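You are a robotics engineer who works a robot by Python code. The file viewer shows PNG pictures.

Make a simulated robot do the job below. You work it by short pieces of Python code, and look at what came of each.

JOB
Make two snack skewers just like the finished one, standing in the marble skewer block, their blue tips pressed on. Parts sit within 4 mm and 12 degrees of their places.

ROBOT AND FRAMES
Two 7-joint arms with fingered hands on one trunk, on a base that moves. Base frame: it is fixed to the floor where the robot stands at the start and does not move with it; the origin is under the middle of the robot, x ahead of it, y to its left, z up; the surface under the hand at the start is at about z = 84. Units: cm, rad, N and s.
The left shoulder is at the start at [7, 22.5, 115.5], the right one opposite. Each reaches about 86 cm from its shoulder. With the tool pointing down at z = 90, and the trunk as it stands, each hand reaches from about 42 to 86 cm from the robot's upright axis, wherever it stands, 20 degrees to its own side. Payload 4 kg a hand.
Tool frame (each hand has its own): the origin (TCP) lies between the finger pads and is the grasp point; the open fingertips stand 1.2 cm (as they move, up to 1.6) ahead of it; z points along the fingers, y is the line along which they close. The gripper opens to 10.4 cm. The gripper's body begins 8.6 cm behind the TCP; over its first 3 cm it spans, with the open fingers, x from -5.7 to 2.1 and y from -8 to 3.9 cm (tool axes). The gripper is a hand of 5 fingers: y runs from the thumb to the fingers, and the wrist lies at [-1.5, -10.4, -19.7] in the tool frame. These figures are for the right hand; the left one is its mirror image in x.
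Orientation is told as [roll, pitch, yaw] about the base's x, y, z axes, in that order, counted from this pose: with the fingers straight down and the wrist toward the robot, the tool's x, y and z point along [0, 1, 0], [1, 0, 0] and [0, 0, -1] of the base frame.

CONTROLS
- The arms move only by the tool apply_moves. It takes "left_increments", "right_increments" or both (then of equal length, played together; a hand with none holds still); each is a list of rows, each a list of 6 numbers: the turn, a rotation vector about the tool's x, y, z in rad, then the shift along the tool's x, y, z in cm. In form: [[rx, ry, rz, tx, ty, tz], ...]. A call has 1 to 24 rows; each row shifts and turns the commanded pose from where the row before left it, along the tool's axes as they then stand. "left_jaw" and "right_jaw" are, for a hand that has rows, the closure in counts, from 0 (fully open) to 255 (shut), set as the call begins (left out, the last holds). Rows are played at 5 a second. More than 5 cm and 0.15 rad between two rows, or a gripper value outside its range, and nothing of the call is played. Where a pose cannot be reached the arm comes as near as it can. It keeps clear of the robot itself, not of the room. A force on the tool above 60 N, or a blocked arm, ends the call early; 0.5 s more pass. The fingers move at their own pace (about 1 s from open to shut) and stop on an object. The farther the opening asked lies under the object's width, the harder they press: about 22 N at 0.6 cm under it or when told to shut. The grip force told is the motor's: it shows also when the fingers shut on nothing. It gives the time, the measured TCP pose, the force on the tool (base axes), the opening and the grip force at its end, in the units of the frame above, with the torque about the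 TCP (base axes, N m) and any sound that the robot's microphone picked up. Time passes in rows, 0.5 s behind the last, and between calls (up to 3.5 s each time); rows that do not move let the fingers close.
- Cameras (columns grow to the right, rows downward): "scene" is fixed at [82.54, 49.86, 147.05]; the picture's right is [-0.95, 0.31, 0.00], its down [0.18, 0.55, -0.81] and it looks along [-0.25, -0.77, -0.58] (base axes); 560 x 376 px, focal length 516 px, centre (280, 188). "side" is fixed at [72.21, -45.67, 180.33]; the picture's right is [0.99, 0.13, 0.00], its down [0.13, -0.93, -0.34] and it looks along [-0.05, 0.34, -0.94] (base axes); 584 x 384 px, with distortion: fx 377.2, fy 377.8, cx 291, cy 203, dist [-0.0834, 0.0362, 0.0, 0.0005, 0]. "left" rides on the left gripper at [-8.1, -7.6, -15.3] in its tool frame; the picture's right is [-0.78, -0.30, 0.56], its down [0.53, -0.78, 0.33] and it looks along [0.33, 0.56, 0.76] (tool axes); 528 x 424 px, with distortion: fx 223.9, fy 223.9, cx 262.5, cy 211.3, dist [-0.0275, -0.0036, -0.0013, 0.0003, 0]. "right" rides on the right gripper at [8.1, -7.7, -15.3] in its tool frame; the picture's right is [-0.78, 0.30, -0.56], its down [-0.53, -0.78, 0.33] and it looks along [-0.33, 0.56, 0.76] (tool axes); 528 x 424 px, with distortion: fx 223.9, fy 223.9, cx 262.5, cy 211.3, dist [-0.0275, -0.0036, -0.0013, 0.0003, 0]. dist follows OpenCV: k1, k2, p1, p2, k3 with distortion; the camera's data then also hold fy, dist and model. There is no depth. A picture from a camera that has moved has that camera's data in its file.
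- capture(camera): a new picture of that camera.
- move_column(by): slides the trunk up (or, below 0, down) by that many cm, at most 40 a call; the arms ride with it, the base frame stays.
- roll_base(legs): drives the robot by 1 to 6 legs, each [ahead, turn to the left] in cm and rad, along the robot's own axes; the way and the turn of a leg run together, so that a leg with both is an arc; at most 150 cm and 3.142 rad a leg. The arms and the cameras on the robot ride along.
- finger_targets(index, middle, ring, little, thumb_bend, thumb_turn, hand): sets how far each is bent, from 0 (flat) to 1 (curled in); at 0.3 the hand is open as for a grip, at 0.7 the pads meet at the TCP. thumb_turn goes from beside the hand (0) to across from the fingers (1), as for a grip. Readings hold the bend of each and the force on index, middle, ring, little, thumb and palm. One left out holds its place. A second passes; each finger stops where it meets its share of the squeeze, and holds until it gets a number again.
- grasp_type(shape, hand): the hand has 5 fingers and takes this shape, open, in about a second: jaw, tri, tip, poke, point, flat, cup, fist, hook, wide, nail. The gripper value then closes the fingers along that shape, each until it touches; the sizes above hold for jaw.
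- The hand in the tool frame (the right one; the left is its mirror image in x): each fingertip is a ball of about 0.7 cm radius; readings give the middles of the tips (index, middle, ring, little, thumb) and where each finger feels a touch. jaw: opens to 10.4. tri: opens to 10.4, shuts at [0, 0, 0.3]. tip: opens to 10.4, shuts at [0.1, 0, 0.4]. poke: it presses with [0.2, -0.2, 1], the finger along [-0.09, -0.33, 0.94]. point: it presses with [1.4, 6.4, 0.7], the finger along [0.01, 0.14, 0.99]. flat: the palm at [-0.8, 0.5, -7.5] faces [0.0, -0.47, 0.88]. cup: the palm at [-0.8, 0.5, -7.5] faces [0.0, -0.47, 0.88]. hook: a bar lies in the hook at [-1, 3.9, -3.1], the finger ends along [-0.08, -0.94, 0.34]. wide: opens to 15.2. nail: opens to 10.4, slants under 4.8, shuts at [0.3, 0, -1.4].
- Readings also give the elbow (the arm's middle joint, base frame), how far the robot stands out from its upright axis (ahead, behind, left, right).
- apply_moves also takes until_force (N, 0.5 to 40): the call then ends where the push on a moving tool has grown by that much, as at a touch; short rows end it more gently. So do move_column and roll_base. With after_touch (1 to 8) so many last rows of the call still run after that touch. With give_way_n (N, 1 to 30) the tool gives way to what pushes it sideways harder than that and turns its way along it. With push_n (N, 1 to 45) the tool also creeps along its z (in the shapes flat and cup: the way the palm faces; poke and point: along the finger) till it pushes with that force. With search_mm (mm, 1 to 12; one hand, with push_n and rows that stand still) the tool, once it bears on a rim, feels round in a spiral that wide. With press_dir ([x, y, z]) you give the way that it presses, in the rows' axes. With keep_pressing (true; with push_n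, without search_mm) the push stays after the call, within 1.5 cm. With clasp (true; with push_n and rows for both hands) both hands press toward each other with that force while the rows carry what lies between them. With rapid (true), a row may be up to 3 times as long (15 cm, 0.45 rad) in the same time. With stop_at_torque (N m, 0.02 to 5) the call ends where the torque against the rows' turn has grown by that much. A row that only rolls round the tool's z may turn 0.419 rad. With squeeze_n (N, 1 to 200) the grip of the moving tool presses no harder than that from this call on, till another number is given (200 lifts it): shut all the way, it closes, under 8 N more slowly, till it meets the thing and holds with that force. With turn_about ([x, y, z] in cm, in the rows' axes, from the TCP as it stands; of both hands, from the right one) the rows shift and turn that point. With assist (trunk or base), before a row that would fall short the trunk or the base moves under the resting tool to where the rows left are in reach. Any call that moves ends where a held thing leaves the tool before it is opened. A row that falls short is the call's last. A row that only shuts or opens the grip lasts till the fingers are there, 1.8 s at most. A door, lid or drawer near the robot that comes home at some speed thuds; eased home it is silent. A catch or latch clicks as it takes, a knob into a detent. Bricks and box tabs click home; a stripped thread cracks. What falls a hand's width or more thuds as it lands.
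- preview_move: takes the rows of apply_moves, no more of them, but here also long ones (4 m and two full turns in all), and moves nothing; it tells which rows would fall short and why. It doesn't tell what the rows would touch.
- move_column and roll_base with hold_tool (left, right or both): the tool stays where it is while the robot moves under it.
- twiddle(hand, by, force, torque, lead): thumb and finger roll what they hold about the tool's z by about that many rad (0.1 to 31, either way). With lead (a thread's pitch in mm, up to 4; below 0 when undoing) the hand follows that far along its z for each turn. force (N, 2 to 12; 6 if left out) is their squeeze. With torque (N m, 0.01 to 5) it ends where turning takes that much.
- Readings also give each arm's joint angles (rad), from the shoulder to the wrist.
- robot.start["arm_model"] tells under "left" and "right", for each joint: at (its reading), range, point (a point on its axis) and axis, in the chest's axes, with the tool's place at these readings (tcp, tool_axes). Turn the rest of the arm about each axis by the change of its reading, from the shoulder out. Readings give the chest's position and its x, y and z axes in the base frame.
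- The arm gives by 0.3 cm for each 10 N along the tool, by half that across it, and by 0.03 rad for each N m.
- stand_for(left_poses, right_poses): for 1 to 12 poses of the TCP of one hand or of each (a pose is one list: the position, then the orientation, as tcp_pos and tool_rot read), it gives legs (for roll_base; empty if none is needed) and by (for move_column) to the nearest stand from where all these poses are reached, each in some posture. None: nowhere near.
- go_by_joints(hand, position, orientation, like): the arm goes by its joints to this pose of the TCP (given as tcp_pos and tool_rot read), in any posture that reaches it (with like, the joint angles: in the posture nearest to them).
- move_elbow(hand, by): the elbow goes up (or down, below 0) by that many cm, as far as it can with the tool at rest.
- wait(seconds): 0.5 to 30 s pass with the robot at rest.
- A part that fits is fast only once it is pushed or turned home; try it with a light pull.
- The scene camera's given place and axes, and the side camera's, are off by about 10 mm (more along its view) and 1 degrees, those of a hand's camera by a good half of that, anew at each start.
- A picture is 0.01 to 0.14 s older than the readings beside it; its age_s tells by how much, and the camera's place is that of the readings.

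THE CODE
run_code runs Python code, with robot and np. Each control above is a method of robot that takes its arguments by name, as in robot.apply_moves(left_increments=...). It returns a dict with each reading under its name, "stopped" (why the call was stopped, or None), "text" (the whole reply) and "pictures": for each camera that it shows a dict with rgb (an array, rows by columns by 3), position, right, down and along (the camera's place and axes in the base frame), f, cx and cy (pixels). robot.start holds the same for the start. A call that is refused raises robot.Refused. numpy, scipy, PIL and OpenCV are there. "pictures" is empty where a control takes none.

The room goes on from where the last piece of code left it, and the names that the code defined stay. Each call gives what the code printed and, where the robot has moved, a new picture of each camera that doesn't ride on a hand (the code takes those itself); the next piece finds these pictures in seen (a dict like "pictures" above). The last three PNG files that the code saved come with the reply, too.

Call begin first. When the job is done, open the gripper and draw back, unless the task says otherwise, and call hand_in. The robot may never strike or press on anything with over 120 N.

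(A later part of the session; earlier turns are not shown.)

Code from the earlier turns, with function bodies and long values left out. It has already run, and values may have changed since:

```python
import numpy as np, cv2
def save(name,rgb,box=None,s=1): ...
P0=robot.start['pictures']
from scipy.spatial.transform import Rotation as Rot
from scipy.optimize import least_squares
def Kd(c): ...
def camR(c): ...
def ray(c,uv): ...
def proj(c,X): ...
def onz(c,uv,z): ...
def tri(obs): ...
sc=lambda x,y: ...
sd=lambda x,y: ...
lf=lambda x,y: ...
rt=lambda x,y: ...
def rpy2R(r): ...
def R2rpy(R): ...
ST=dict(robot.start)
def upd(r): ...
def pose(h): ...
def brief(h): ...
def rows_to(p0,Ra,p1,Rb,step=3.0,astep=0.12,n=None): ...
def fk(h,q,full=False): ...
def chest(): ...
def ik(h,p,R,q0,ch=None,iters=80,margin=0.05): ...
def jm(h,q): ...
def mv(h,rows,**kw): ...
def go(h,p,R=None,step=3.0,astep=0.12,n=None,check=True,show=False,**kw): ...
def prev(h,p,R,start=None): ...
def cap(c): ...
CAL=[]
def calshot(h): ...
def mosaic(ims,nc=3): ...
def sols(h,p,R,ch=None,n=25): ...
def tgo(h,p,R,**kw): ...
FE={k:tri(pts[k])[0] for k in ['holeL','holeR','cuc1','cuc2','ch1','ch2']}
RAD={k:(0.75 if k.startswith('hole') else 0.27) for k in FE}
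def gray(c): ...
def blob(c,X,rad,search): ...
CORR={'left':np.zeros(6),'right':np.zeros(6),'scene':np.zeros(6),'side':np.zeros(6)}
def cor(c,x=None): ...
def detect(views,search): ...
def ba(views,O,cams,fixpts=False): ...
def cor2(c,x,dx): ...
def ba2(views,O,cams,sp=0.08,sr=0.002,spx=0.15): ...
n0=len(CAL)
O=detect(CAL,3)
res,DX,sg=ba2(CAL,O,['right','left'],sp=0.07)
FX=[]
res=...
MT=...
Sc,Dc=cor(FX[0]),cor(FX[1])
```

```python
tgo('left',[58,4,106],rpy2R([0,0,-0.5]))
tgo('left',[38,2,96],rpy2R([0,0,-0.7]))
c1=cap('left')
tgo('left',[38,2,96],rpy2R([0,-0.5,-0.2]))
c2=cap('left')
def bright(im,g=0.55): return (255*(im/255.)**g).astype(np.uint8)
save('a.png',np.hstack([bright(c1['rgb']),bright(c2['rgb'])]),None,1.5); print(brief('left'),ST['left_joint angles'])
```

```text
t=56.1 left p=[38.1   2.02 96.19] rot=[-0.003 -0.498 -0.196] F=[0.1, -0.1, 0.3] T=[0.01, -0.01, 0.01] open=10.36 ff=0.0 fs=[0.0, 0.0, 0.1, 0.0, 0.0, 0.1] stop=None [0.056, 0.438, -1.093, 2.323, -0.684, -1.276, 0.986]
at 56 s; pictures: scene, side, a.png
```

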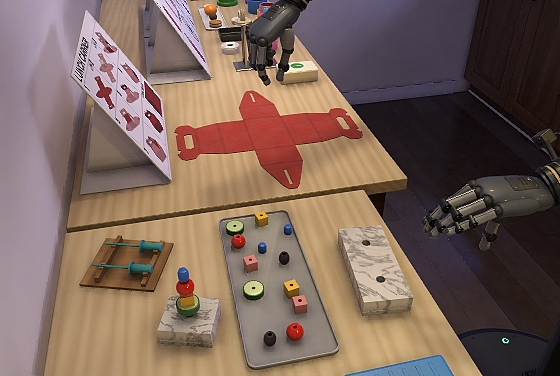

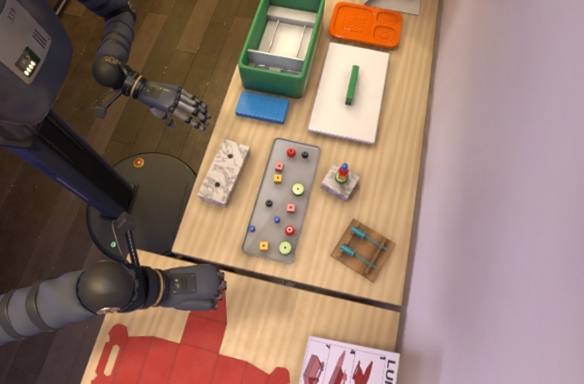

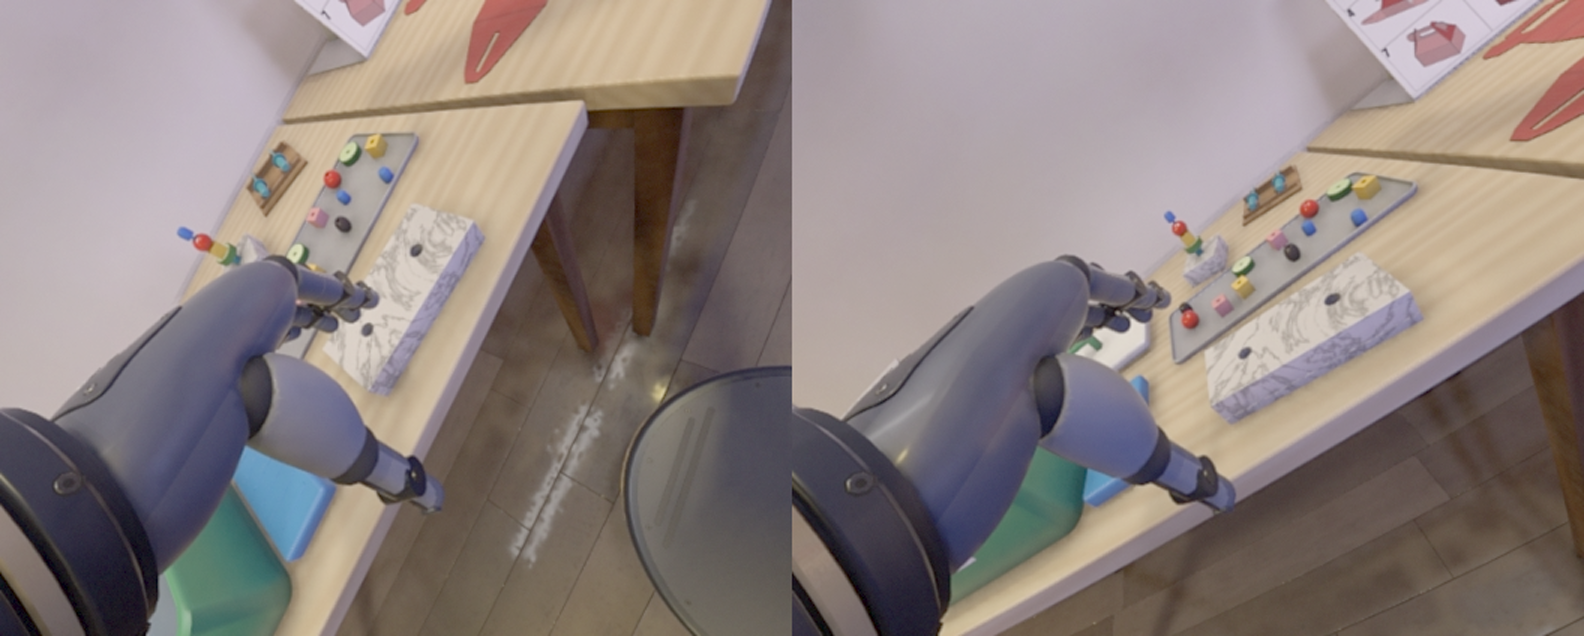

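```python
print('own leg',onz(cor(c1),(592/1.5,350/1.5),0),'nb leg',onz(cor(c1),(645/1.5,333/1.5),0))
def Rz(a): return Rot.from_rotvec([0,0,a]).as_matrix()
def Ry(a): return Rot.from_rotvec([0,a,0]).as_matrix()
def Rx(a): return Rot.from_rotvec([a,0,0]).as_matrix()
def Rpick(hd,a):  # skewer heading hd, lean a toward the rod side
    return Rz(hd)@Ry(a)@rpy2R([0,0,np.pi/2])
def Rplace(hd,a): return Rz(hd)@Ry(-np.pi/2)@Ry(a)@rpy2R([0,0,np.pi/2])
print(Rpick(0,0.2),Rplace(0,0.2))
def chs(x,y,th,z): return (np.array([x,y,z],float),Rz(th))
a=np.radians(12)
for st in [(18,0,0,118),(15,2,0.35,118),(15,2,0.35,124),(12,0,0.5,120)]:
    for p in [(86.3,-17.3,86.5),(84,-22.5,86.5)]:
        s=sols('right',p,Rpick(np.radians(-25),a),chs(*st),10); print(st,p,len(s),[(round(float(m),2),np.round(q,1).tolist(),np.round(el).tolist()) for m,q,el in s[:2]])
for st in [(0,0,0,118),(0,0,0,126),(-8,0,0,120),(0,0,0.35,122)]:
    for hd in [0,0.3]:
        s=sols('right',(47,-9.6,89),Rplace(hd,a),chs(*st),10); print(st,hd,len(s),[(round(float(m),2),np.round(q,1).tolist(),np.round(el).tolist()) for m,q,el in s[:2]])
```

```text
own leg [ 42.592 -23.846   0.   ] nb leg [ 31.573 -32.601   0.   ]
[[-0.98   0.    -0.199]
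 [ 0.     1.     0.   ]
 [ 0.199 -0.    -0.98 ]] [[-0.199  0.     0.98 ]
 [ 0.     1.     0.   ]
 [-0.98   0.    -0.199]]
(18, 0, 0, 118) (86.3, -17.3, 86.5) 5 [(0.37, [1.5, 0.3, -2.2, 0.4, -0.3, 1.2, 1.9], [57.0, -30.0, 114.0]), (0.36, [1.2, 0.2, -0.7, 0.4, 1.4, -1.4, -1.1], [56.0, -29.0, 108.0])]
(18, 0, 0, 118) (84, -22.5, 86.5) 5 [(0.6, [1.4, 0.5, -1.6, 0.6, -0.9, 1.2, 2.0], [54.0, -36.0, 112.0]), (0.6, [1.2, 0.5, -1.0, 0.6, 1.7, -1.4, -1.1], [54.0, -35.0, 108.0])]
(15, 2, 0.35, 118) (86.3, -17.3, 86.5) 6 [(0.79, [1.2, 0.9, -1.2, 0.8, -1.1, 1.2, 2.1], [57.0, -34.0, 110.0]), (0.53, [0.9, 0.8, -0.4, 0.8, 1.4, -1.5, -1.0], [56.0, -31.0, 104.0])]
(15, 2, 0.35, 118) (84, -22.5, 86.5) 6 [(0.73, [1.0, 1.0, -1.0, 0.9, 2.0, -1.3, -1.1], [54.0, -37.0, 110.0]), (0.62, [1.2, 1.1, -1.4, 0.9, 2.2, -1.2, -1.1], [55.0, -37.0, 113.0])]
(15, 2, 0.35, 124) (86.3, -17.3, 86.5) 7 [(0.63, [0.9, 0.7, -0.6, 0.7, 1.6, -1.4, -1.1], [56.0, -30.0, 110.0]), (0.63, [0.9, 0.7, -0.5, 0.7, 1.5, -1.4, -1.1], [56.0, -29.0, 109.0])]
(15, 2, 0.35, 124) (84, -22.5, 86.5) 6 [(0.68, [1.1, 1.0, -1.3, 0.8, 2.2, -1.2, -1.2], [55.0, -35.0, 115.0]), (0.62, [0.8, 0.8, -0.5, 0.8, 1.6, -1.4, -1.1], [54.0, -33.0, 109.0])]
(12, 0, 0.5, 120) (86.3, -17.3, 86.5) 5 [(0.44, [1.3, 1.0, -1.6, 0.7, 2.4, -1.1, -1.2], [57.0, -32.0, 115.0]), (0.28, [0.8, 0.6, 0.5, 0.7, -2.5, 1.7, 1.9], [57.0, -22.0, 103.0])]
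(12, 0, 0.5, 120) (84, -22.5, 86.5) 9 [(0.74, [0.9, 1.1, -0.9, 0.8, -1.1, 1.3, 2.0], [54.0, -36.0, 111.0]), (0.69, [1.0, 1.2, -1.1, 0.8, 2.2, -1.2, -1.1], [54.0, -36.0, 113.0])]
(0, 0, 0, 118) 0 10 [(0.28, [1.3, 0.9, -2.2, 2.2, 2.2, 1.0, -2.5], [28.0, -47.0, 111.0]), (0.28, [-0.3, -0.1, -0.0, 2.2, -2.3, 0.9, 0.8], [-2.0, -19.0, 86.0])]
(0, 0, 0, 118) 0.3 8 [(0.38, [-0.1, 0.7, -0.4, 2.1, 1.4, -0.5, -2.3], [6.0, -42.0, 92.0]), (0.38, [0.3, 1.0, -1.0, 2.1, -0.1, -0.0, -0.6], [14.0, -50.0, 100.0])]
(0, 0, 0, 126) 0 7 [(0.51, [-0.2, 0.6, -0.6, 2.0, -0.1, -0.1, -0.9], [4.0, -40.0, 98.0]), (0.51, [0.6, 0.9, -1.6, 2.0, -1.2, -0.7, 0.5], [19.0, -47.0, 108.0])]
(0, 0, 0, 126) 0.3 7 [(0.6, [-0.1, 0.7, -0.6, 1.9, -1.2, 0.3, 0.3], [7.0, -43.0, 100.0]), (0.6, [0.5, 1.0, -1.3, 1.9, 1.1, 0.3, -1.8], [17.0, -49.0, 108.0])]
(-8, 0, 0, 120) 0 9 [(0.54, [0.0, 0.4, -0.4, 2.0, 0.7, -0.4, -1.7], [2.0, -36.0, 90.0]), (0.54, [0.5, 0.8, -1.1, 2.0, -0.6, -0.4, -0.1], [10.0, -45.0, 99.0])]
(-8, 0, 0, 120) 0.3 7 [(0.66, [0.9, 1.0, -1.5, 1.9, -2.0, -0.2, 1.5], [15.0, -48.0, 106.0]), (0.66, [0.6, 0.9, -1.2, 1.9, 0.0, 0.1, -0.6], [12.0, -47.0, 103.0])]
(0, 0, 0.35, 122) 0 9 [(0.24, [-0.6, -0.1, 0.3, 2.3, -1.9, 0.6, 0.5], [-3.0, -24.0, 94.0]), (0.24, [-0.7, 0.4, -0.0, 2.3, 0.6, -0.1, -1.7], [2.0, -38.0, 97.0])]
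(0, 0, 0.35, 122) 0.3 10 [(0.34, [-0.6, 0.4, 0.2, 2.2, -1.5, 0.6, 0.4], [3.0, -35.0, 96.0]), (0.34, [0.0, 1.4, -1.1, 2.2, 1.5, 0.6, -2.1], [26.0, -49.0, 114.0])]
at 56 s; pictures: none, as the robot has not moved
```

```python
tgo('left',[42,8,108],rpy2R([0,0,-0.5])); tgo('left',[44,14,120],rpy2R([0,0,-0.5]))
tgo('right',[52,-36,116],rpy2R([0,0,0.75]))
r=upd(robot.roll_base(legs=[[15.2,0.35]])); print(r['stopped'],ST['robot x, y, heading'],ST['chest position'])
r=upd(robot.move_column(by=-8)); print(r['stopped'],ST['chest position'])
print(brief('right'),ST['right_joint angles'],ST['right_elbow']); print(brief('left'))
c=cap('right'); save('a.png',c['rgb'],None,2)
def locate(c,search=4,verbose=True,keys=None):
    # PnP against known marks with prior; returns corrected camera
    cc=cor(c); ob=[]
    for k,X in FE.items():
        if keys is not None and k not in keys: continue
        u=blob(cc,X,RAD[k],search)
        if u is not None: ob.append((k,u))
    if not ob: c['dx']=np.zeros(6); print('no marks'); return cc
    X=np.array([FE[k] for k,u in ob]); U=np.array([u for k,u in ob])
    def f(dx): return np.r_[((proj(cor2(c,None,dx),X)-U)/0.1).ravel(),dx/np.array([.002]*3+[.1]*3)]
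    s=least_squares(f,np.zeros(6),loss='soft_l1',f_scale=2.0); c['dx']=s.x
    if verbose: print(c['cam'],c['id'],'dx',s.x[:3]*1000,s.x[3:],{k:round(float(np.linalg.norm(r))*0.1,2) for (k,u),r in zip(ob,s.fun[:2*len(ob)].reshape(-1,2))})
    return cor2(c,None,s.x)
locate(c);
```

```text
None [14.52, 2.49, 0.345] [14.85, 2.47, 129.62]
None [14.71, 2.43, 121.94]
t=63.9 right p=[ 76.08 -13.84 107.98] rot=[-0.004 -0.001  1.091] F=[0.0, -0.1, 0.6] T=[0.0, 0.03, -0.03] open=1.82 ff=0.0 fs=[0.1, 0.0, 0.0, 0.0, 0.0, 0.1] stop=None [0.962, 1.232, -0.628, 1.738, 1.649, -1.34, -0.344] [49.67, -41.38, 116.7]
t=63.9 left p=[ 51.39  30.4  112.19] rot=[ 0.001  0.002 -0.154] F=[0.4, -0.5, -0.2] T=[-0.02, -0.03, -0.01] open=10.36 ff=0.1 fs=[0.1, 0.1, 0.0, 0.0, 0.1, 0.0] stop=None
right 25 dx [ 0.276 -0.067  0.583] [0.008 0.008 0.058] {'cuc1': 0.06, 'cuc2': 0.09, 'ch1': 0.05, 'ch2': 0.06, 'ham1': 0.03, 'ham2': 0.1}
at 64 s; pictures: scene, side, a.png
```

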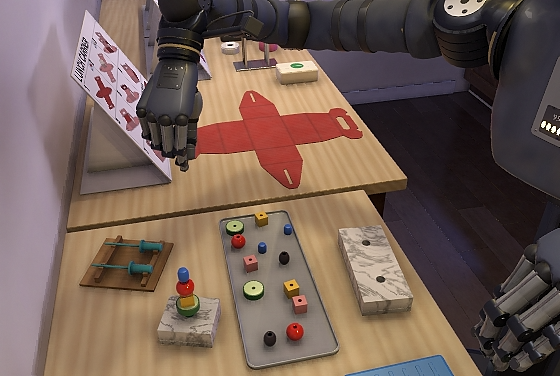

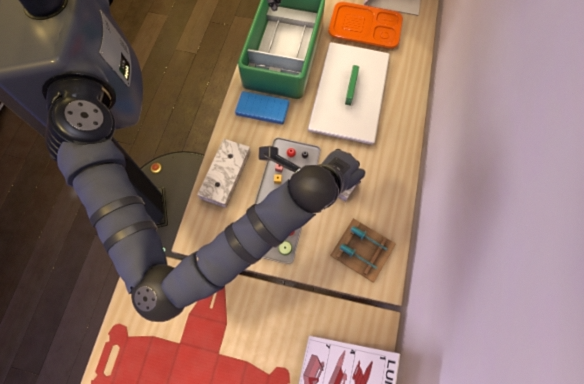

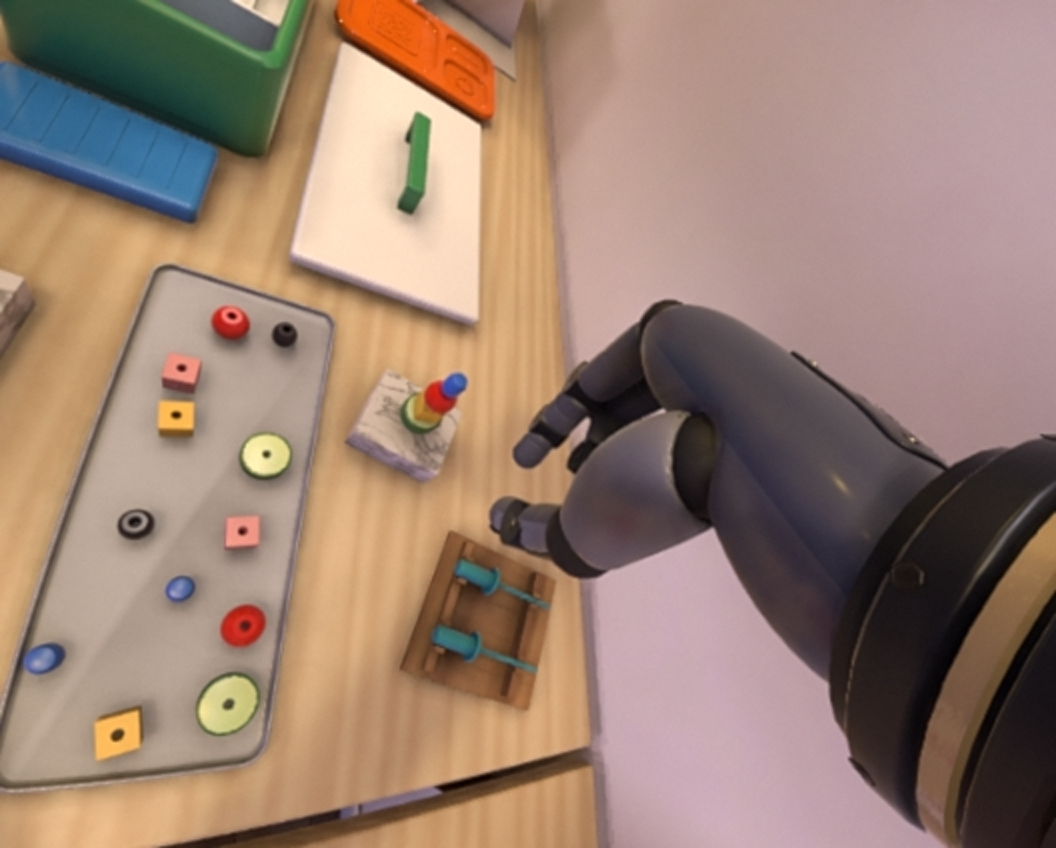

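```python
SK=[c]
for p,r in [([84,-20,100],[0,0,1.1]),([85,-21,93],[0,0,1.1]),([86,-26,93],[0,0,0.5]),([86,-18,95],[0,-0.3,0.2]),([83,-16,93],[0.0,-0.5,0.1])]:
    if tgo('right',p,rpy2R(r)):
        c=cap('right'); SK.append(c); locate(c); print(brief('right'),ST['right_elbow'])
save('a.png',mosaic([c['rgb'] for c in SK]))
def crop(c,X,w=40,s=6,cc=None,mark=()):
    cc=cor2(c,None,c.get('dx',np.zeros(6))) if cc is None else cc
    u=np.round(proj(cc,X)[0]).astype(int)
    im=np.pad(c['rgb'],((600,600),(600,600),(0,0)))[600+u[1]-w:600+u[1]+w,600+u[0]-w:600+u[0]+w]
    im=cv2.resize(im,None,fx=s,fy=s,interpolation=cv2.INTER_CUBIC)
    for M in mark:
        for v in proj(cc,M):
            v=(v-(u-w)+0.5)*s-0.5; cv2.circle(im,(int(round(v[0]*16)),int(round(v[1]*16))),16,(255,255,0),-1,cv2.LINE_AA,4)
    return im
save('b.png',mosaic([crop(c,[87,-21,86.3],65,4) for c in SK]))
save('c.png',mosaic([crop(c,[79.5,-3.5,92],65,4) for c in SK]))
```

```text
right 26 dx [ 0.242 -1.091  0.349] [ 0.15   0.04  -0.082] {'cuc1': 0.13, 'cuc2': 0.07, 'ch1': 0.04, 'ham1': 0.1, 'ham2': 0.08}
t=65.4 right p=[ 83.74 -20.04 100.03] rot=[-0.001 -0.005  1.1  ] F=[-0.3, 0.2, -0.3] T=[-0.01, -0.05, -0.05] open=1.82 ff=0.1 fs=[0.1, 0.0, 0.1, 0.0, 0.0, 0.0] stop=None [51.31, -39.08, 113.98]
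right 27 dx [ 0.886 -0.318  0.801] [0.045 0.011 0.017] {'cuc1': 0.04, 'ham2': 0.03}
t=66.6 right p=[ 84.95 -20.92  92.89] rot=[-0.001  0.008  1.102] F=[-0.4, 0.0, -0.1] T=[-0.01, -0.02, 0.01] open=1.82 ff=0.0 fs=[0.0, 0.1, 0.0, 0.0, 0.0, 0.0] stop=None [51.58, -38.11, 110.92]
no marks
t=68.2 right p=[ 86.18 -26.02  92.93] rot=[ 0.004 -0.003  0.495] F=[0.0, 0.0, -0.8] T=[0.04, 0.01, 0.0] open=1.82 ff=0.0 fs=[0.0, 0.0, 0.0, 0.0, 0.0, 0.0] stop=None [48.03, -41.65, 112.89]
no marks
t=69.5 right p=[ 85.89 -18.04  94.92] rot=[ 0.005 -0.297  0.202] F=[-0.4, -0.8, 0.0] T=[0.04, -0.01, 0.02] open=1.82 ff=0.1 fs=[0.1, 0.1, 0.0, 0.0, 0.0, 0.1] stop=None [46.73, -42.41, 112.08]
no marks
t=70.4 right p=[ 82.97 -15.93  93.1 ] rot=[-0.002 -0.502  0.102] F=[-0.6, 0.1, -0.3] T=[-0.02, -0.01, -0.01] open=1.82 ff=0.0 fs=[0.0, 0.0, 0.1, 0.1, 0.0, 0.0] stop=None [44.08, -42.46, 108.62]
at 70 s; pictures: scene, side, a.png, b.png, c.png
```

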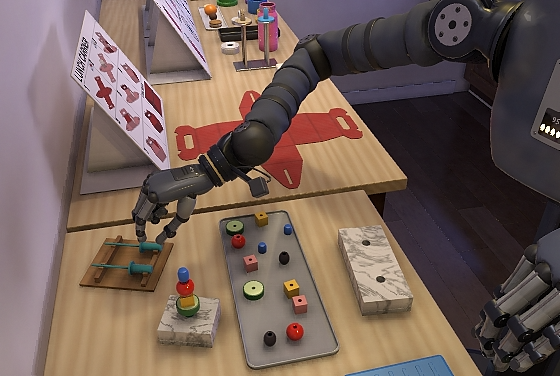

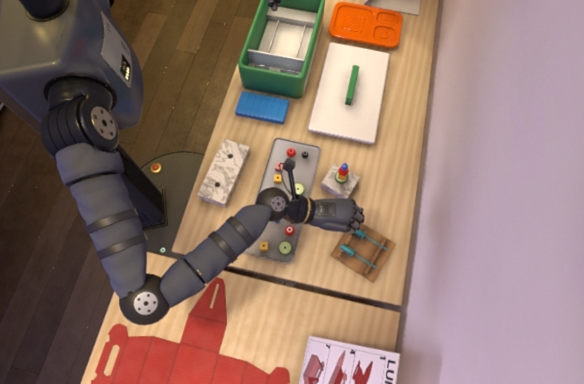

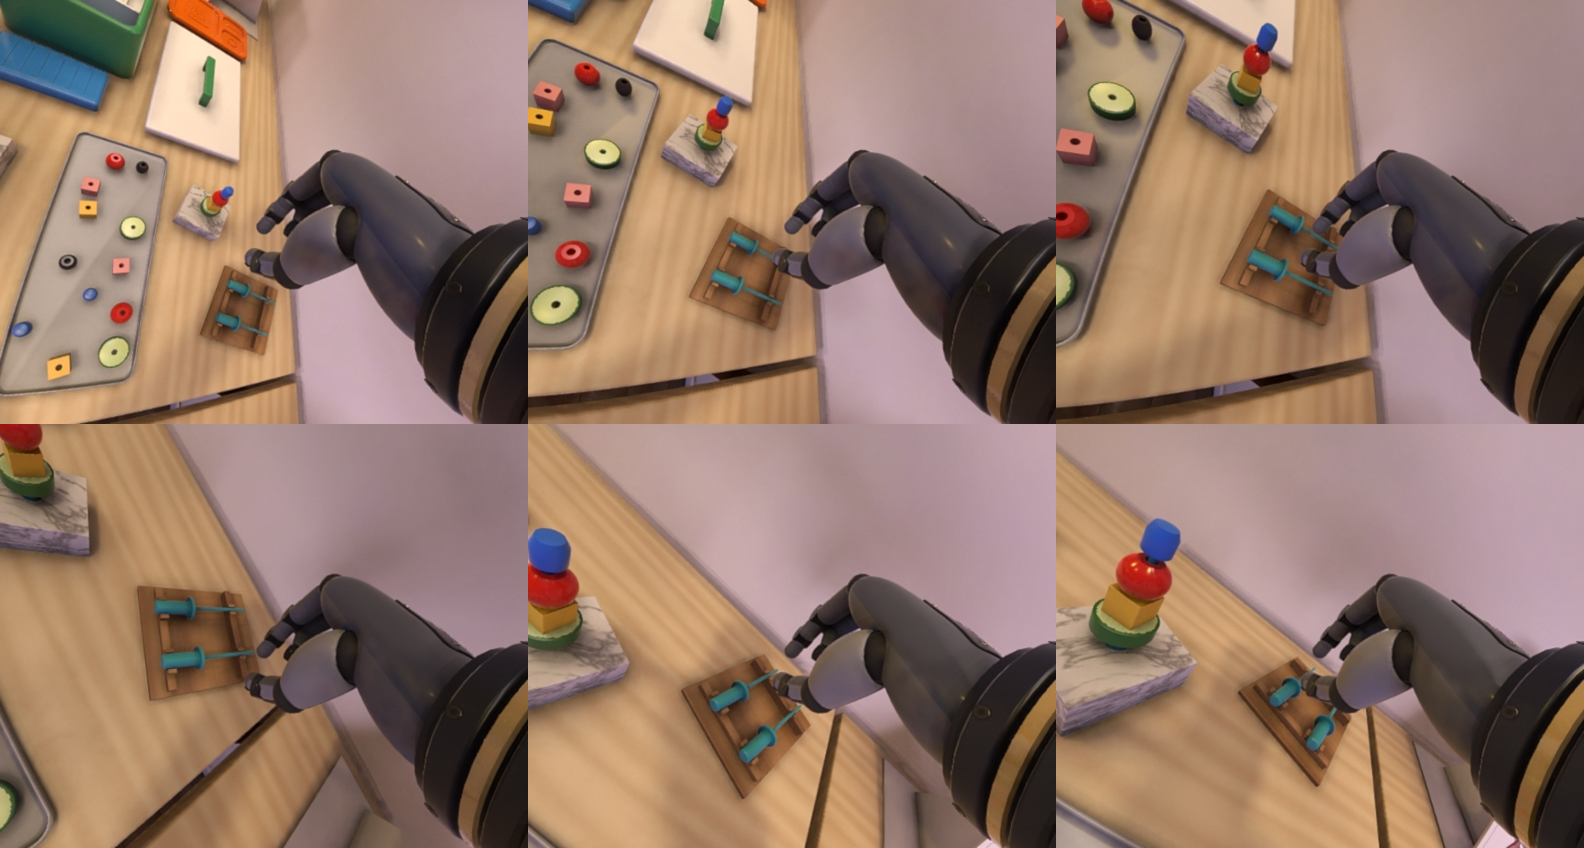

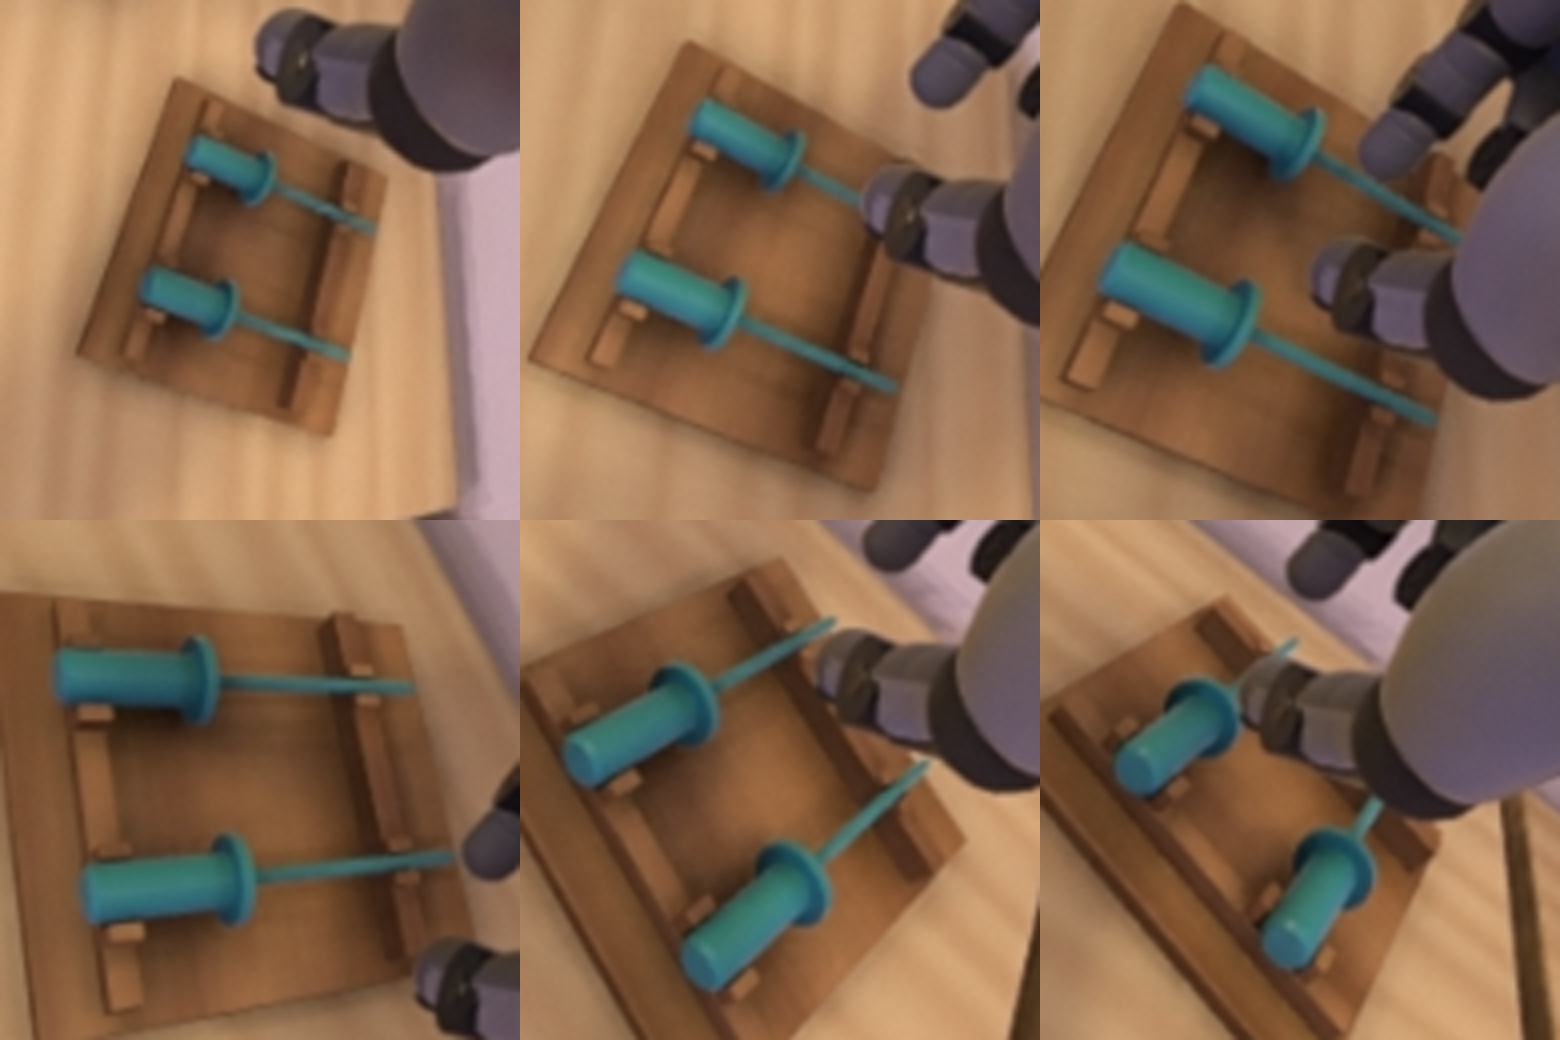

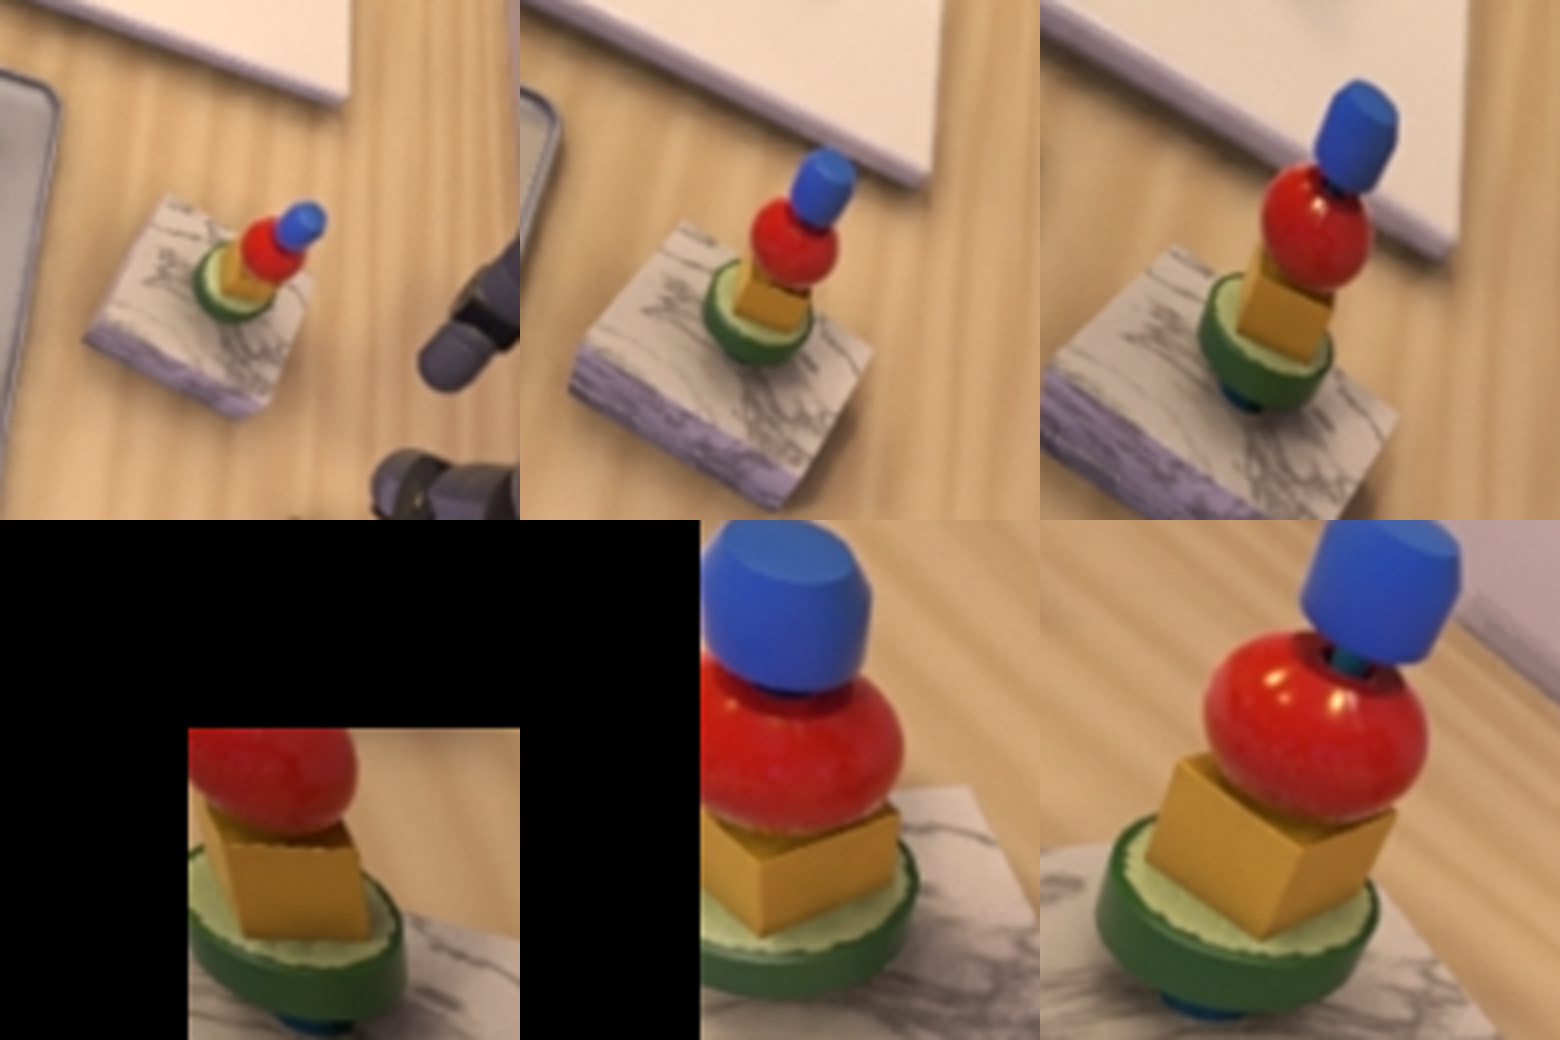

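```python
from scipy import ndimage as ndi
def CC(c): return cor2(c,None,c.get('dx',np.zeros(6)))
def cmask(im,kind):
    R,G,B=[im[...,i].astype(np.float32) for i in range(3)]
    if kind=='teal': return (G-R>12)&(B-R>8)&(G>0.62*B)
    if kind=='blue': return (B-R>45)&(B-G>28)
    if kind=='red': return (R>1.9*G)&(R>1.9*B)&(R-G>45)&(G<1.6*B+12)
    if kind=='yellow': return (R-B>60)&(B<0.42*R)&(G>0.5*R)&(G<0.86*R)
    if kind=='green': return (G>R*0.98)&(G>B*1.15)&(G-B>8)
def edges(c,kind,X,rad,s=4,excl=None):
    cc=CC(c); q=(np.array(X)-cc['position'])@camR(cc)
    if q[2]<2 or np.hypot(q[0],q[1])/q[2]>1.7: return np.zeros((0,2))
    u=proj(cc,X)[0]; w=int(rad*c['f']/q[2]*np.linalg.norm(q)/q[2]+6); H,W=c['rgb'].shape[:2]
    x0,y0,x1,y1=max(0,int(u[0])-w),max(0,int(u[1])-w),min(W,int(u[0])+w),min(H,int(u[1])+w)
    if x1-x0<6 or y1-y0<6: return np.zeros((0,2))
    im=cv2.resize(c['rgb'][y0:y1,x0:x1].astype(np.float32),None,fx=s,fy=s,interpolation=cv2.INTER_CUBIC)
    m=ndi.binary_fill_holes(ndi.binary_opening(cmask(im,kind),iterations=1))
    if not m.any(): return np.zeros((0,2))
    din=ndi.distance_transform_edt(m); dout=ndi.distance_transform_edt(~m)
    def nc(wt,sg):
        d=cv2.GaussianBlur(wt.astype(np.float32),(0,0),sg)+1e-12
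        return cv2.GaussianBlur(im*wt[...,None].astype(np.float32),(0,0),sg)/d[...,None]
    fg=nc(np.clip(din/(1.8*s),0,1)**6,1.5*s); bg=nc(((dout>1.8*s)&(dout<3.5*s)).astype(float),1.5*s)
    al=((im-bg)*(fg-bg)).sum(2)/(((fg-bg)**2).sum(2)+1e-6)
    m2=np.where(din>1.5*s,True,np.where(dout>1.5*s,False,al>0.5))
    cs,_=cv2.findContours(m2.astype(np.uint8),cv2.RETR_EXTERNAL,cv2.CHAIN_APPROX_NONE)
    out=[k[::s,0,:] for k in cs if len(k)>6*s]
    if not out: return np.zeros((0,2))
    p=np.vstack(out); ok=(p[:,0]>2*s)&(p[:,1]>2*s)&(p[:,0]<im.shape[1]-2*s)&(p[:,1]<im.shape[0]-2*s); p=p[ok]
    if excl is not None and len(p): p=p[~excl(bg[p[:,1],p[:,0]][None])[0]]
    return (p+0.5)/s-0.5+[x0,y0]
def rays(cc,U):
    K,d=Kd(cc); p=cv2.undistortPoints(np.array(U,float).reshape(-1,1,2),K,d).reshape(-1,2)
    v=np.c_[p,np.ones(len(p))]@camR(cc).T; return np.array(cc['position']),v/np.linalg.norm(v,axis=1)[:,None]
def silres(o,V,base,ax,parts):
    # parts: convex pieces, each a list of (h,r) rings.  Returns the angular distance (rad) of each ray outside the outline
    ax=ax/np.linalg.norm(ax); e1=np.cross(ax,[0.3,0.5,0.1]); e1/=np.linalg.norm(e1); e2=np.cross(ax,e1)
    th=np.linspace(0,2*np.pi,48,endpoint=False); ring=np.cos(th)[:,None]*e1+np.sin(th)[:,None]*e2
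    return polyres(o,V,[np.vstack([base+h*ax+r*ring for h,r in pr]) for pr in parts])
from scipy.spatial import ConvexHull
def polyres(o,V,clouds):
    z=np.vstack(clouds).mean(0)-o; z/=np.linalg.norm(z); x=np.cross(z,[0.1,0.9,0.2]); x/=np.linalg.norm(x); B=np.array([x,np.cross(z,x),z]).T
    q=V@B; q=q[:,:2]/q[:,2:]; best=np.full(len(V),1e9)
    for Pp in clouds:
        w=(Pp-o)@B; w=w[:,:2]/w[:,2:]; E=ConvexHull(w).equations
        best=np.minimum(best,(q@E[:,:2].T+E[:,2]).max(1))
    return best
def fitrev(views,kind,X,rad,model,x0,gate=3.0,excl=None,prior=None,verbose=True):
    D=[]
    for c in views:
        U=edges(c,kind,X,rad,excl=excl)
        if len(U)>5: D.append((c,U,*rays(CC(c),U)))
    x=np.array(x0,float)
    def rs(x,o,V):
        m=model(x)
        return silres(o,V,*m) if isinstance(m,tuple) else polyres(o,V,m)
    for g in [gate,max(1.2,gate/3)]:
        sel=[np.abs(rs(x,o,V)*c['f'])<g for c,U,o,V in D]
        def f(x):
            r=[rs(x,o,V[s])*c['f'] for (c,U,o,V),s in zip(D,sel) if s.any()]
            if prior is not None: r.append((x-np.array(x0))/np.array(prior)*0.3)
            return np.concatenate(r)
        so=least_squares(f,x,loss='cauchy',f_scale=0.4,diff_step=None,x_scale=0.1); x=so.x
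    if verbose: print('  fit',x,'n',[int(s.sum()) for s in sel],'med',round(float(np.median(np.abs(so.fun))),2))
    return x
def skparts(rh=0.7,lh=3.4,rf=1.2,tf=0.4,rr=0.2,lt=10.3):
    return [[(0,rh-0.1),(0.1,rh),(lh,rh)],[(lh,rf),(lh+tf,rf)],[(lh,rr),(lt-0.2,rr),(lt,rr*0.6)]]
def skm(x): return (x[:3],np.array([np.cos(x[3])*np.cos(x[4]),np.sin(x[3])*np.cos(x[4]),np.sin(x[4])]),skparts(*x[5:]))
vs=SK+FX
SKF=[]
for e in [[83.7,-16.2,86.1],[81.5,-21.2,86.1]]:
    x0=np.r_[e,-0.45,0,0.7,3.4,1.2,0.4,0.2,10.3]; X=np.array(e)+5*np.array([0.9,-0.43,0])
    x=fitrev(vs,'teal',X,6,skm,x0,gate=6,prior=[1,1,1,.2,.2,.2,.5,.3,.2,.1,1]); SKF.append(x)
```

```text
fit [ 84.039 -16.058  86.068  -0.43    0.013   0.673   3.302   1.078   0.318  -0.187  10.599] n [88, 101, 156, 141, 156, 86, 135, 33] med 0.29
  fit [ 81.733 -21.161  86.035  -0.428   0.012   0.681   3.314   1.104   0.306   0.192  10.37 ] n [113, 156, 190, 131, 154, 106, 109, 33] med 0.21
at 70 s; pictures: none, as the robot has not moved
```

```python
ALL=CAL+SK[:3]
up=np.array([0,0,1.])
def tipparts(r,h,hc,rt): return [[(0,r),(hc,r),(h,rt)]]
def tipm(x): return (x[:3],up,tipparts(*x[3:]))
OB={}
for k,e in [('tip1',[64.5,-16.2,84.3]),('tip2',[58.4,-19.7,84.3])]:
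    OB[k]=fitrev(ALL,'blue',np.array(e)+[0,0,1],1.8,tipm,np.r_[e,0.75,1.9,1.4,0.5],gate=4,prior=[1,1,1,.3,.5,.3,.2])
OB['stip']=fitrev(ALL+SK[3:]+FX,'blue',[79.5,-3.5,95.8],1.8,tipm,np.r_[79.5,-3.5,94.9,0.75,1.9,1.4,0.5],gate=8,prior=[1,1,1,.3,.5,.3,.2])
def tomparts(r,rz): return [[(rz*np.sin(t),r*np.cos(t)) for t in np.linspace(-1.25,1.25,15)]]
def tomm(x): return (x[:3],up,tomparts(*x[3:]))
for k,e in [('tom1',[65.2,3.6,85.6]),('tom2',[68.1,-18.9,85.6])]:
    OB[k]=fitrev(ALL,'red',e,1.8,tomm,np.r_[e,1.3,1.3],gate=4)
OB['stom']=fitrev(ALL+SK[3:]+FX,'red',[79.5,-3.5,93.2],1.8,tomm,np.r_[79.5,-3.5,93.2,1.3,1.3],gate=4)
def cucm(x): return (x[:3],up,[[(0,x[3]),(-x[4],x[3])]])
for k in ['cuc1','cuc2']:
    OB[k]=fitrev(ALL,'green',FE[k],2.2,cucm,np.r_[FE[k],1.75,1.2],gate=4)
OB['scuc']=fitrev(ALL+SK[3:]+FX,'green',[79.5,-3.5,89.8],2.2,cucm,np.r_[79.5,-3.5,90,1.75,1.2],gate=4)
def cubepts(top,yaw,a,h,R=None):
    Pp=np.array([[sx*a/2,sy*a/2,sz] for sx in(-1,1) for sy in(-1,1) for sz in(0,-h)])
    return Pp@(Rz(yaw) if R is None else R).T+top
def chm(x): return [cubepts(x[:3],x[3],x[4],x[5])]
for k,y in [('ch1',0.1),('ch2',0.1)]:
    OB[k]=fitrev(ALL,'yellow',FE[k]-[0,0,1],2.0,chm,np.r_[FE[k],y,2,2],gate=4)
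print({k:v for k,v in OB.items()})
```

```text
fit [ 64.281 -16.36   84.443   0.738   1.535   1.169   0.574] n [29, 34, 43, 31, 27, 48, 43, 46, 32, 44, 28, 39, 34, 21, 31, 63, 35, 40, 57, 36, 7] med 0.11
  fit [ 58.221 -19.805  84.47    0.724   1.459   1.124   0.586] n [26, 30, 39, 29, 29, 43, 44, 42, 42, 27, 42, 32, 42, 33, 29, 34, 39, 49, 29] med 0.17
  fit [79.572 -3.411 94.666  0.733  1.593  1.174  0.569] n [37, 47, 45, 33, 47, 21, 30, 29, 40, 77, 59, 28, 38, 30, 38, 50, 33, 49, 34, 49, 66, 106, 115, 39, 18] med 0.19
  fit [65.05   3.589 85.517  1.286  1.243] n [57, 73, 73, 51, 75, 62, 44, 44, 46, 89, 57, 71, 40, 52, 19, 16, 35, 62, 68, 54, 56, 68, 51] med 0.12
  fit [ 68.07  -18.962  85.505   1.283   1.248] n [40, 47, 43, 42, 35, 65, 61, 29, 54, 44, 62, 42, 59, 50, 30, 39, 89, 52, 56, 49, 61, 89, 76] med 0.11
  fit [79.618 -3.407 92.803  1.281  1.359] n [45, 58, 61, 41, 59, 40, 55, 82, 68, 33, 46, 38, 49, 30, 42, 57, 36, 56, 91, 58, 76, 132, 51, 22] med 0.29
  fit [68.541 -6.972 85.317  1.727  0.884] n [53, 64, 68, 42, 60, 54, 20, 38, 67, 104, 86, 59, 73, 76, 45, 55, 90, 81, 76, 95, 75, 85, 115] med 0.26
  fit [ 67.564 -23.541  85.407   1.703   0.955] n [31, 58, 7, 51, 94, 109, 63, 45, 42, 16, 64, 93, 71, 53, 53, 134, 81, 75, 122, 158, 68] med 0.26
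  fit [79.591 -3.428 89.746  1.684  1.2  ] n [38, 48, 43, 28, 46, 28, 41, 81, 55, 39, 47, 8, 8, 42, 35, 62, 31, 48, 74, 41, 79, 124, 54, 17] med 0.31
  fit [62.664 -4.905 86.359  0.098  1.899  1.991] n [57, 62, 77, 45, 70, 63, 48, 22, 49, 86, 92, 65, 23, 54, 68, 51, 45, 54, 50, 55, 53, 66, 70] med 0.16
  fit [ 62.201 -24.103  86.339   0.143   1.888   1.916] n [30, 56, 70, 38, 24, 82, 73, 64, 27, 72, 38, 72, 57, 70, 54, 43, 49, 29, 59, 82, 77] med 0.18
{'tip1': array([ 64.281, -16.36 ,  84.443,   0.738,   1.535,   1.169,   0.574]), 'tip2': array([ 58.221, -19.805,  84.47 ,   0.724,   1.459,   1.124,   0.586]), 'stip': array([79.572, -3.411, 94.666,  0.733,  1.593,  1.174,  0.569]), 'tom1': array([65.05 ,  3.589, 85.517,  1.286,  1.243]), 'tom2': array([ 68.07 , -18.962,  85.505,   1.283,   1.248]), 'stom': array([79.618, -3.407, 92.803,  1.281,  1.359]), 'cuc1': array([68.541, -6.972, 85.317,  1.727,  0.884]), 'cuc2': array([ 67.564, -23.541,  85.407,   1.703,   0.955]), 'scuc': array([79.591, -3.428, 89.746,  1.684,  1.2  ]), 'ch1': array([62.664, -4.905, 86.359,  0.098,  1.899,  1.991]), 'ch2': array([ 62.201, -24.103,  86.339,   0.143,   1.888,   1.916])}
at 70 s; pictures: none, as the robot has not moved
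```

```python
def skax(x): return np.array([np.cos(x[3])*np.cos(x[4]),np.sin(x[3])*np.cos(x[4]),np.sin(x[4])])
PC=np.array([0,-0.04,0.38])
A_LEAN=np.radians(12)
Rp=Rpick(-0.429,A_LEAN)
G1=SKF[0][:3]+2.45*skax(SKF[0]); print(G1)
tgo('right',[84,-20,96],rpy2R([0,0,0.6]))
tgo('right',G1-Rp@PC+[0,0,4],Rp)
r=mv('right',[[0]*6]*3,right_jaw=180); print(brief('right'),ST['right_fingertips'],ST['right_joint angles'],ST['right_elbow'])
def tcp_from_cam(c):
    # TCP pose implied by the (located) camera
    h=c['cam']; dx=c.get('dx',np.zeros(6)); p,R=c['t'+h[0]]
    Rg=camR(c); Rt=Rot.from_rotvec(dx[:3]).as_matrix()@Rg@MR[h].T
    pc=CC(c)['position']
    return pc-Rt@(MT[h]+MR[h]@CORR[h][3:]),Rt
MR={h:Rot.from_matrix([c['t'+h[0]][1].T@camR(c) for c in CAL if c['cam']==h]).mean().as_matrix() for h in ['left','right']}
c=cap('right'); locate(c); p,R=tcp_from_cam(c); print(p,R2rpy(R))
def circ3(C,r,o,n=24):
    v=C-o; v/=np.linalg.norm(v); a=np.cross(v,[0,0.1,1]); a/=np.linalg.norm(a); b=np.cross(v,a); t=np.linspace(0,2*np.pi,n,endpoint=False)
    return C+r*(np.cos(t)[:,None]*a+np.sin(t)[:,None]*b)
ft=np.array(ST['right_fingertips'])@R.T+p
cs=cap('scene')
save('a.png',np.hstack([crop(c,p,50,8,mark=[circ3(ft[i],0.7,CC(c)['position']) for i in (0,1,4)]+[G1[None]]),crop(cs,p,40,10,mark=[circ3(ft[i],0.7,CC(cs)['position']) for i in (0,1,4)]+[G1[None]])]))
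```

```text
[ 86.267 -17.079  86.101]
t=74.6 right p=[ 86.34 -17.08  90.38] rot=[ 0.21  -0.005  1.141] F=[0.5, 0.6, -0.3] T=[0.03, 0.03, -0.03] open=3.15 ff=0.1 fs=[0.1, 0.1, 0.1, 0.0, 0.0, 0.0] stop=None [[0.05, 2.23, 0.45], [-0.93, -0.3, -4.7], [-2.4, -0.63, -5.62], [-3.66, -0.81, -6.22], [-0.03, -2.31, 0.28]] [1.005, 0.838, -0.74, 0.794, 1.698, -1.381, -0.991] [56.14, -31.75, 110.27]
right 31 dx [ 0.647  0.053 -0.023] [ 0.     0.101 -0.003] {'cuc1': 0.02, 'ham2': 0.02}
[ 86.268 -17.047  90.539] [ 0.208 -0.007  1.14 ]
at 75 s; pictures: scene, side, a.png
```

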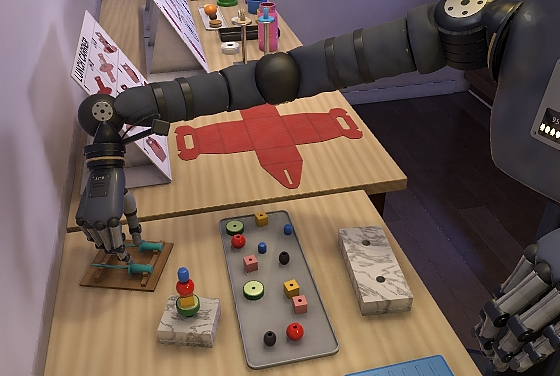

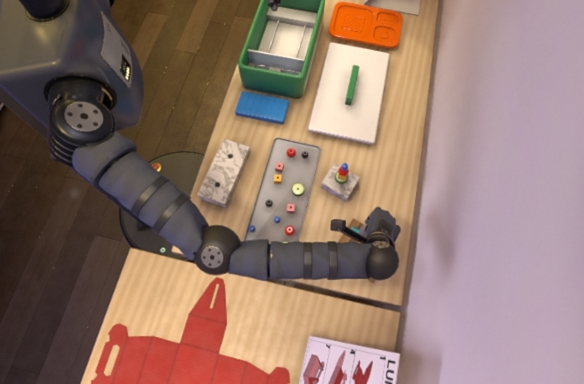

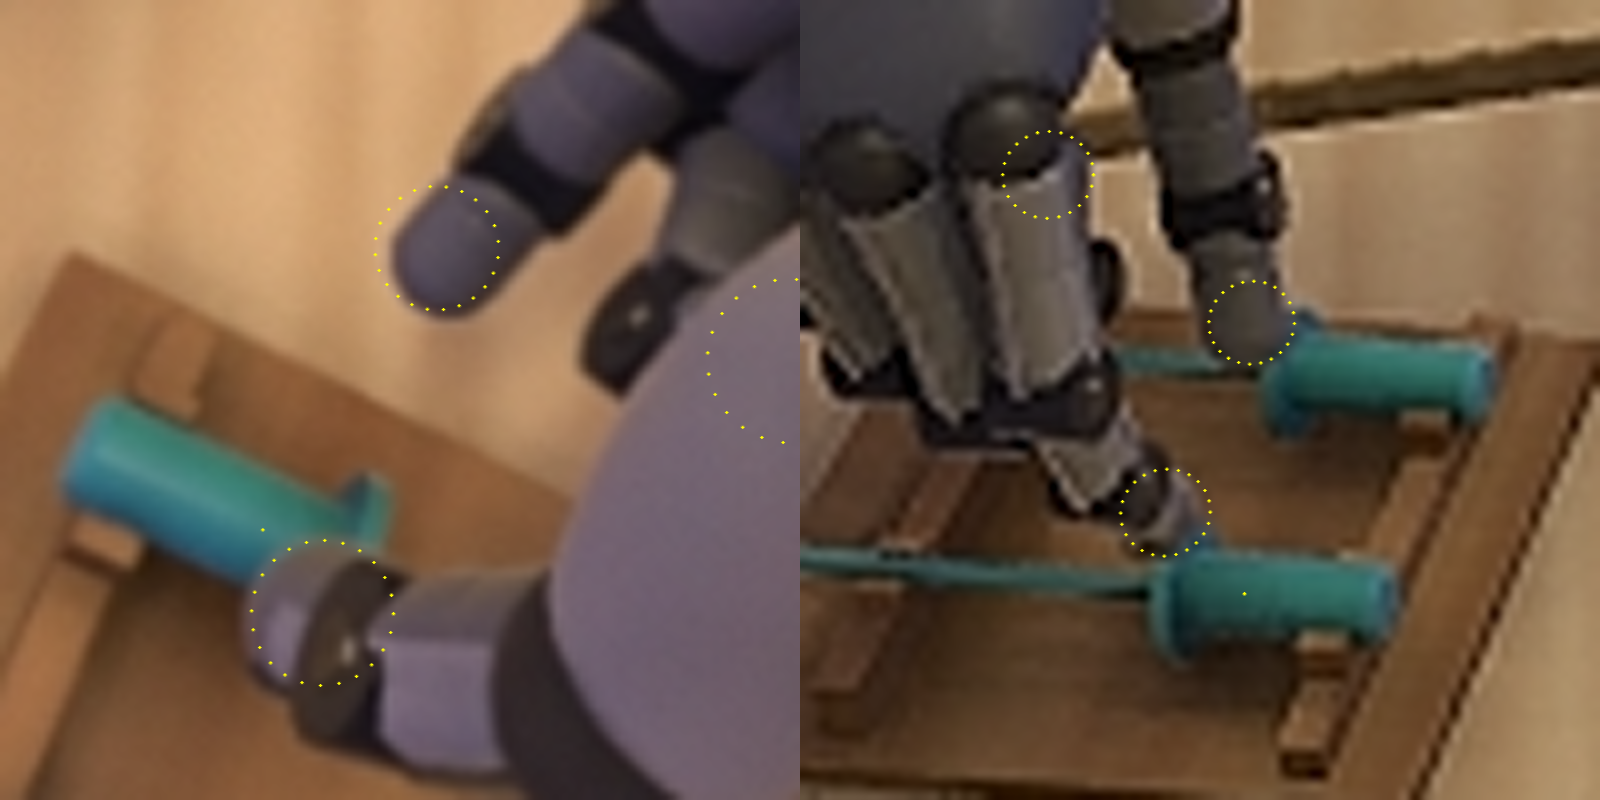

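```python
def rel(h,d,n=None,step=1.0,dR=None,hold=0,**kw):
    # relative move given in base axes
    p,R=pose(h); d=np.array(d,float)
    R1=R if dR is None else Rot.from_rotvec(dR).as_matrix()@R
    rows=rows_to(p,R,p+d,R1,step,0.1,n)+[[0.]*6]*hold
    return mv(h,rows,**kw)
def est(h,c=None):
    c=cap(h) if c is None else c
    locate(c,verbose=False); p,R=tcp_from_cam(c); p0,R0_=pose(h)
    return 0.6*p+0.4*p0,R,c
p,R,c=est('right'); tgt=G1-Rp@PC; print(p,tgt)
r=rel('right',tgt-p,step=0.8,until_force=4); print(brief('right'))
p,R,c=est('right'); print('pinch centre error',p+R@PC-G1)
def look(h,c,p,R,extra=(),w=50):
    ft=np.array(ST[h+'_fingertips'])@R.T+p; cs=cap('scene')
    return np.hstack([crop(c,p,w,400//w,mark=[circ3(ft[i],0.65,CC(c)['position']) for i in (0,4)]+list(extra)),crop(cs,p,40,10,mark=[circ3(ft[i],0.65,CC(cs)['position']) for i in (0,4)]+list(extra))])
save('a.png',look('right',c,p,R,[G1[None]]))
```

```text
[ 86.297 -17.059  90.475] [ 86.355 -17.075  86.472]
t=76.6 right p=[ 86.38 -17.08  86.39] rot=[ 0.21  -0.005  1.141] F=[-0.7, 0.4, -0.3] T=[0.01, 0.04, 0.03] open=3.15 ff=0.1 fs=[0.1, 0.0, 0.0, 0.1, 0.0, 0.0] stop=None
pinch centre error [-0.019  0.077 -0.078]
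at 77 s; pictures: scene, side, a.png
```

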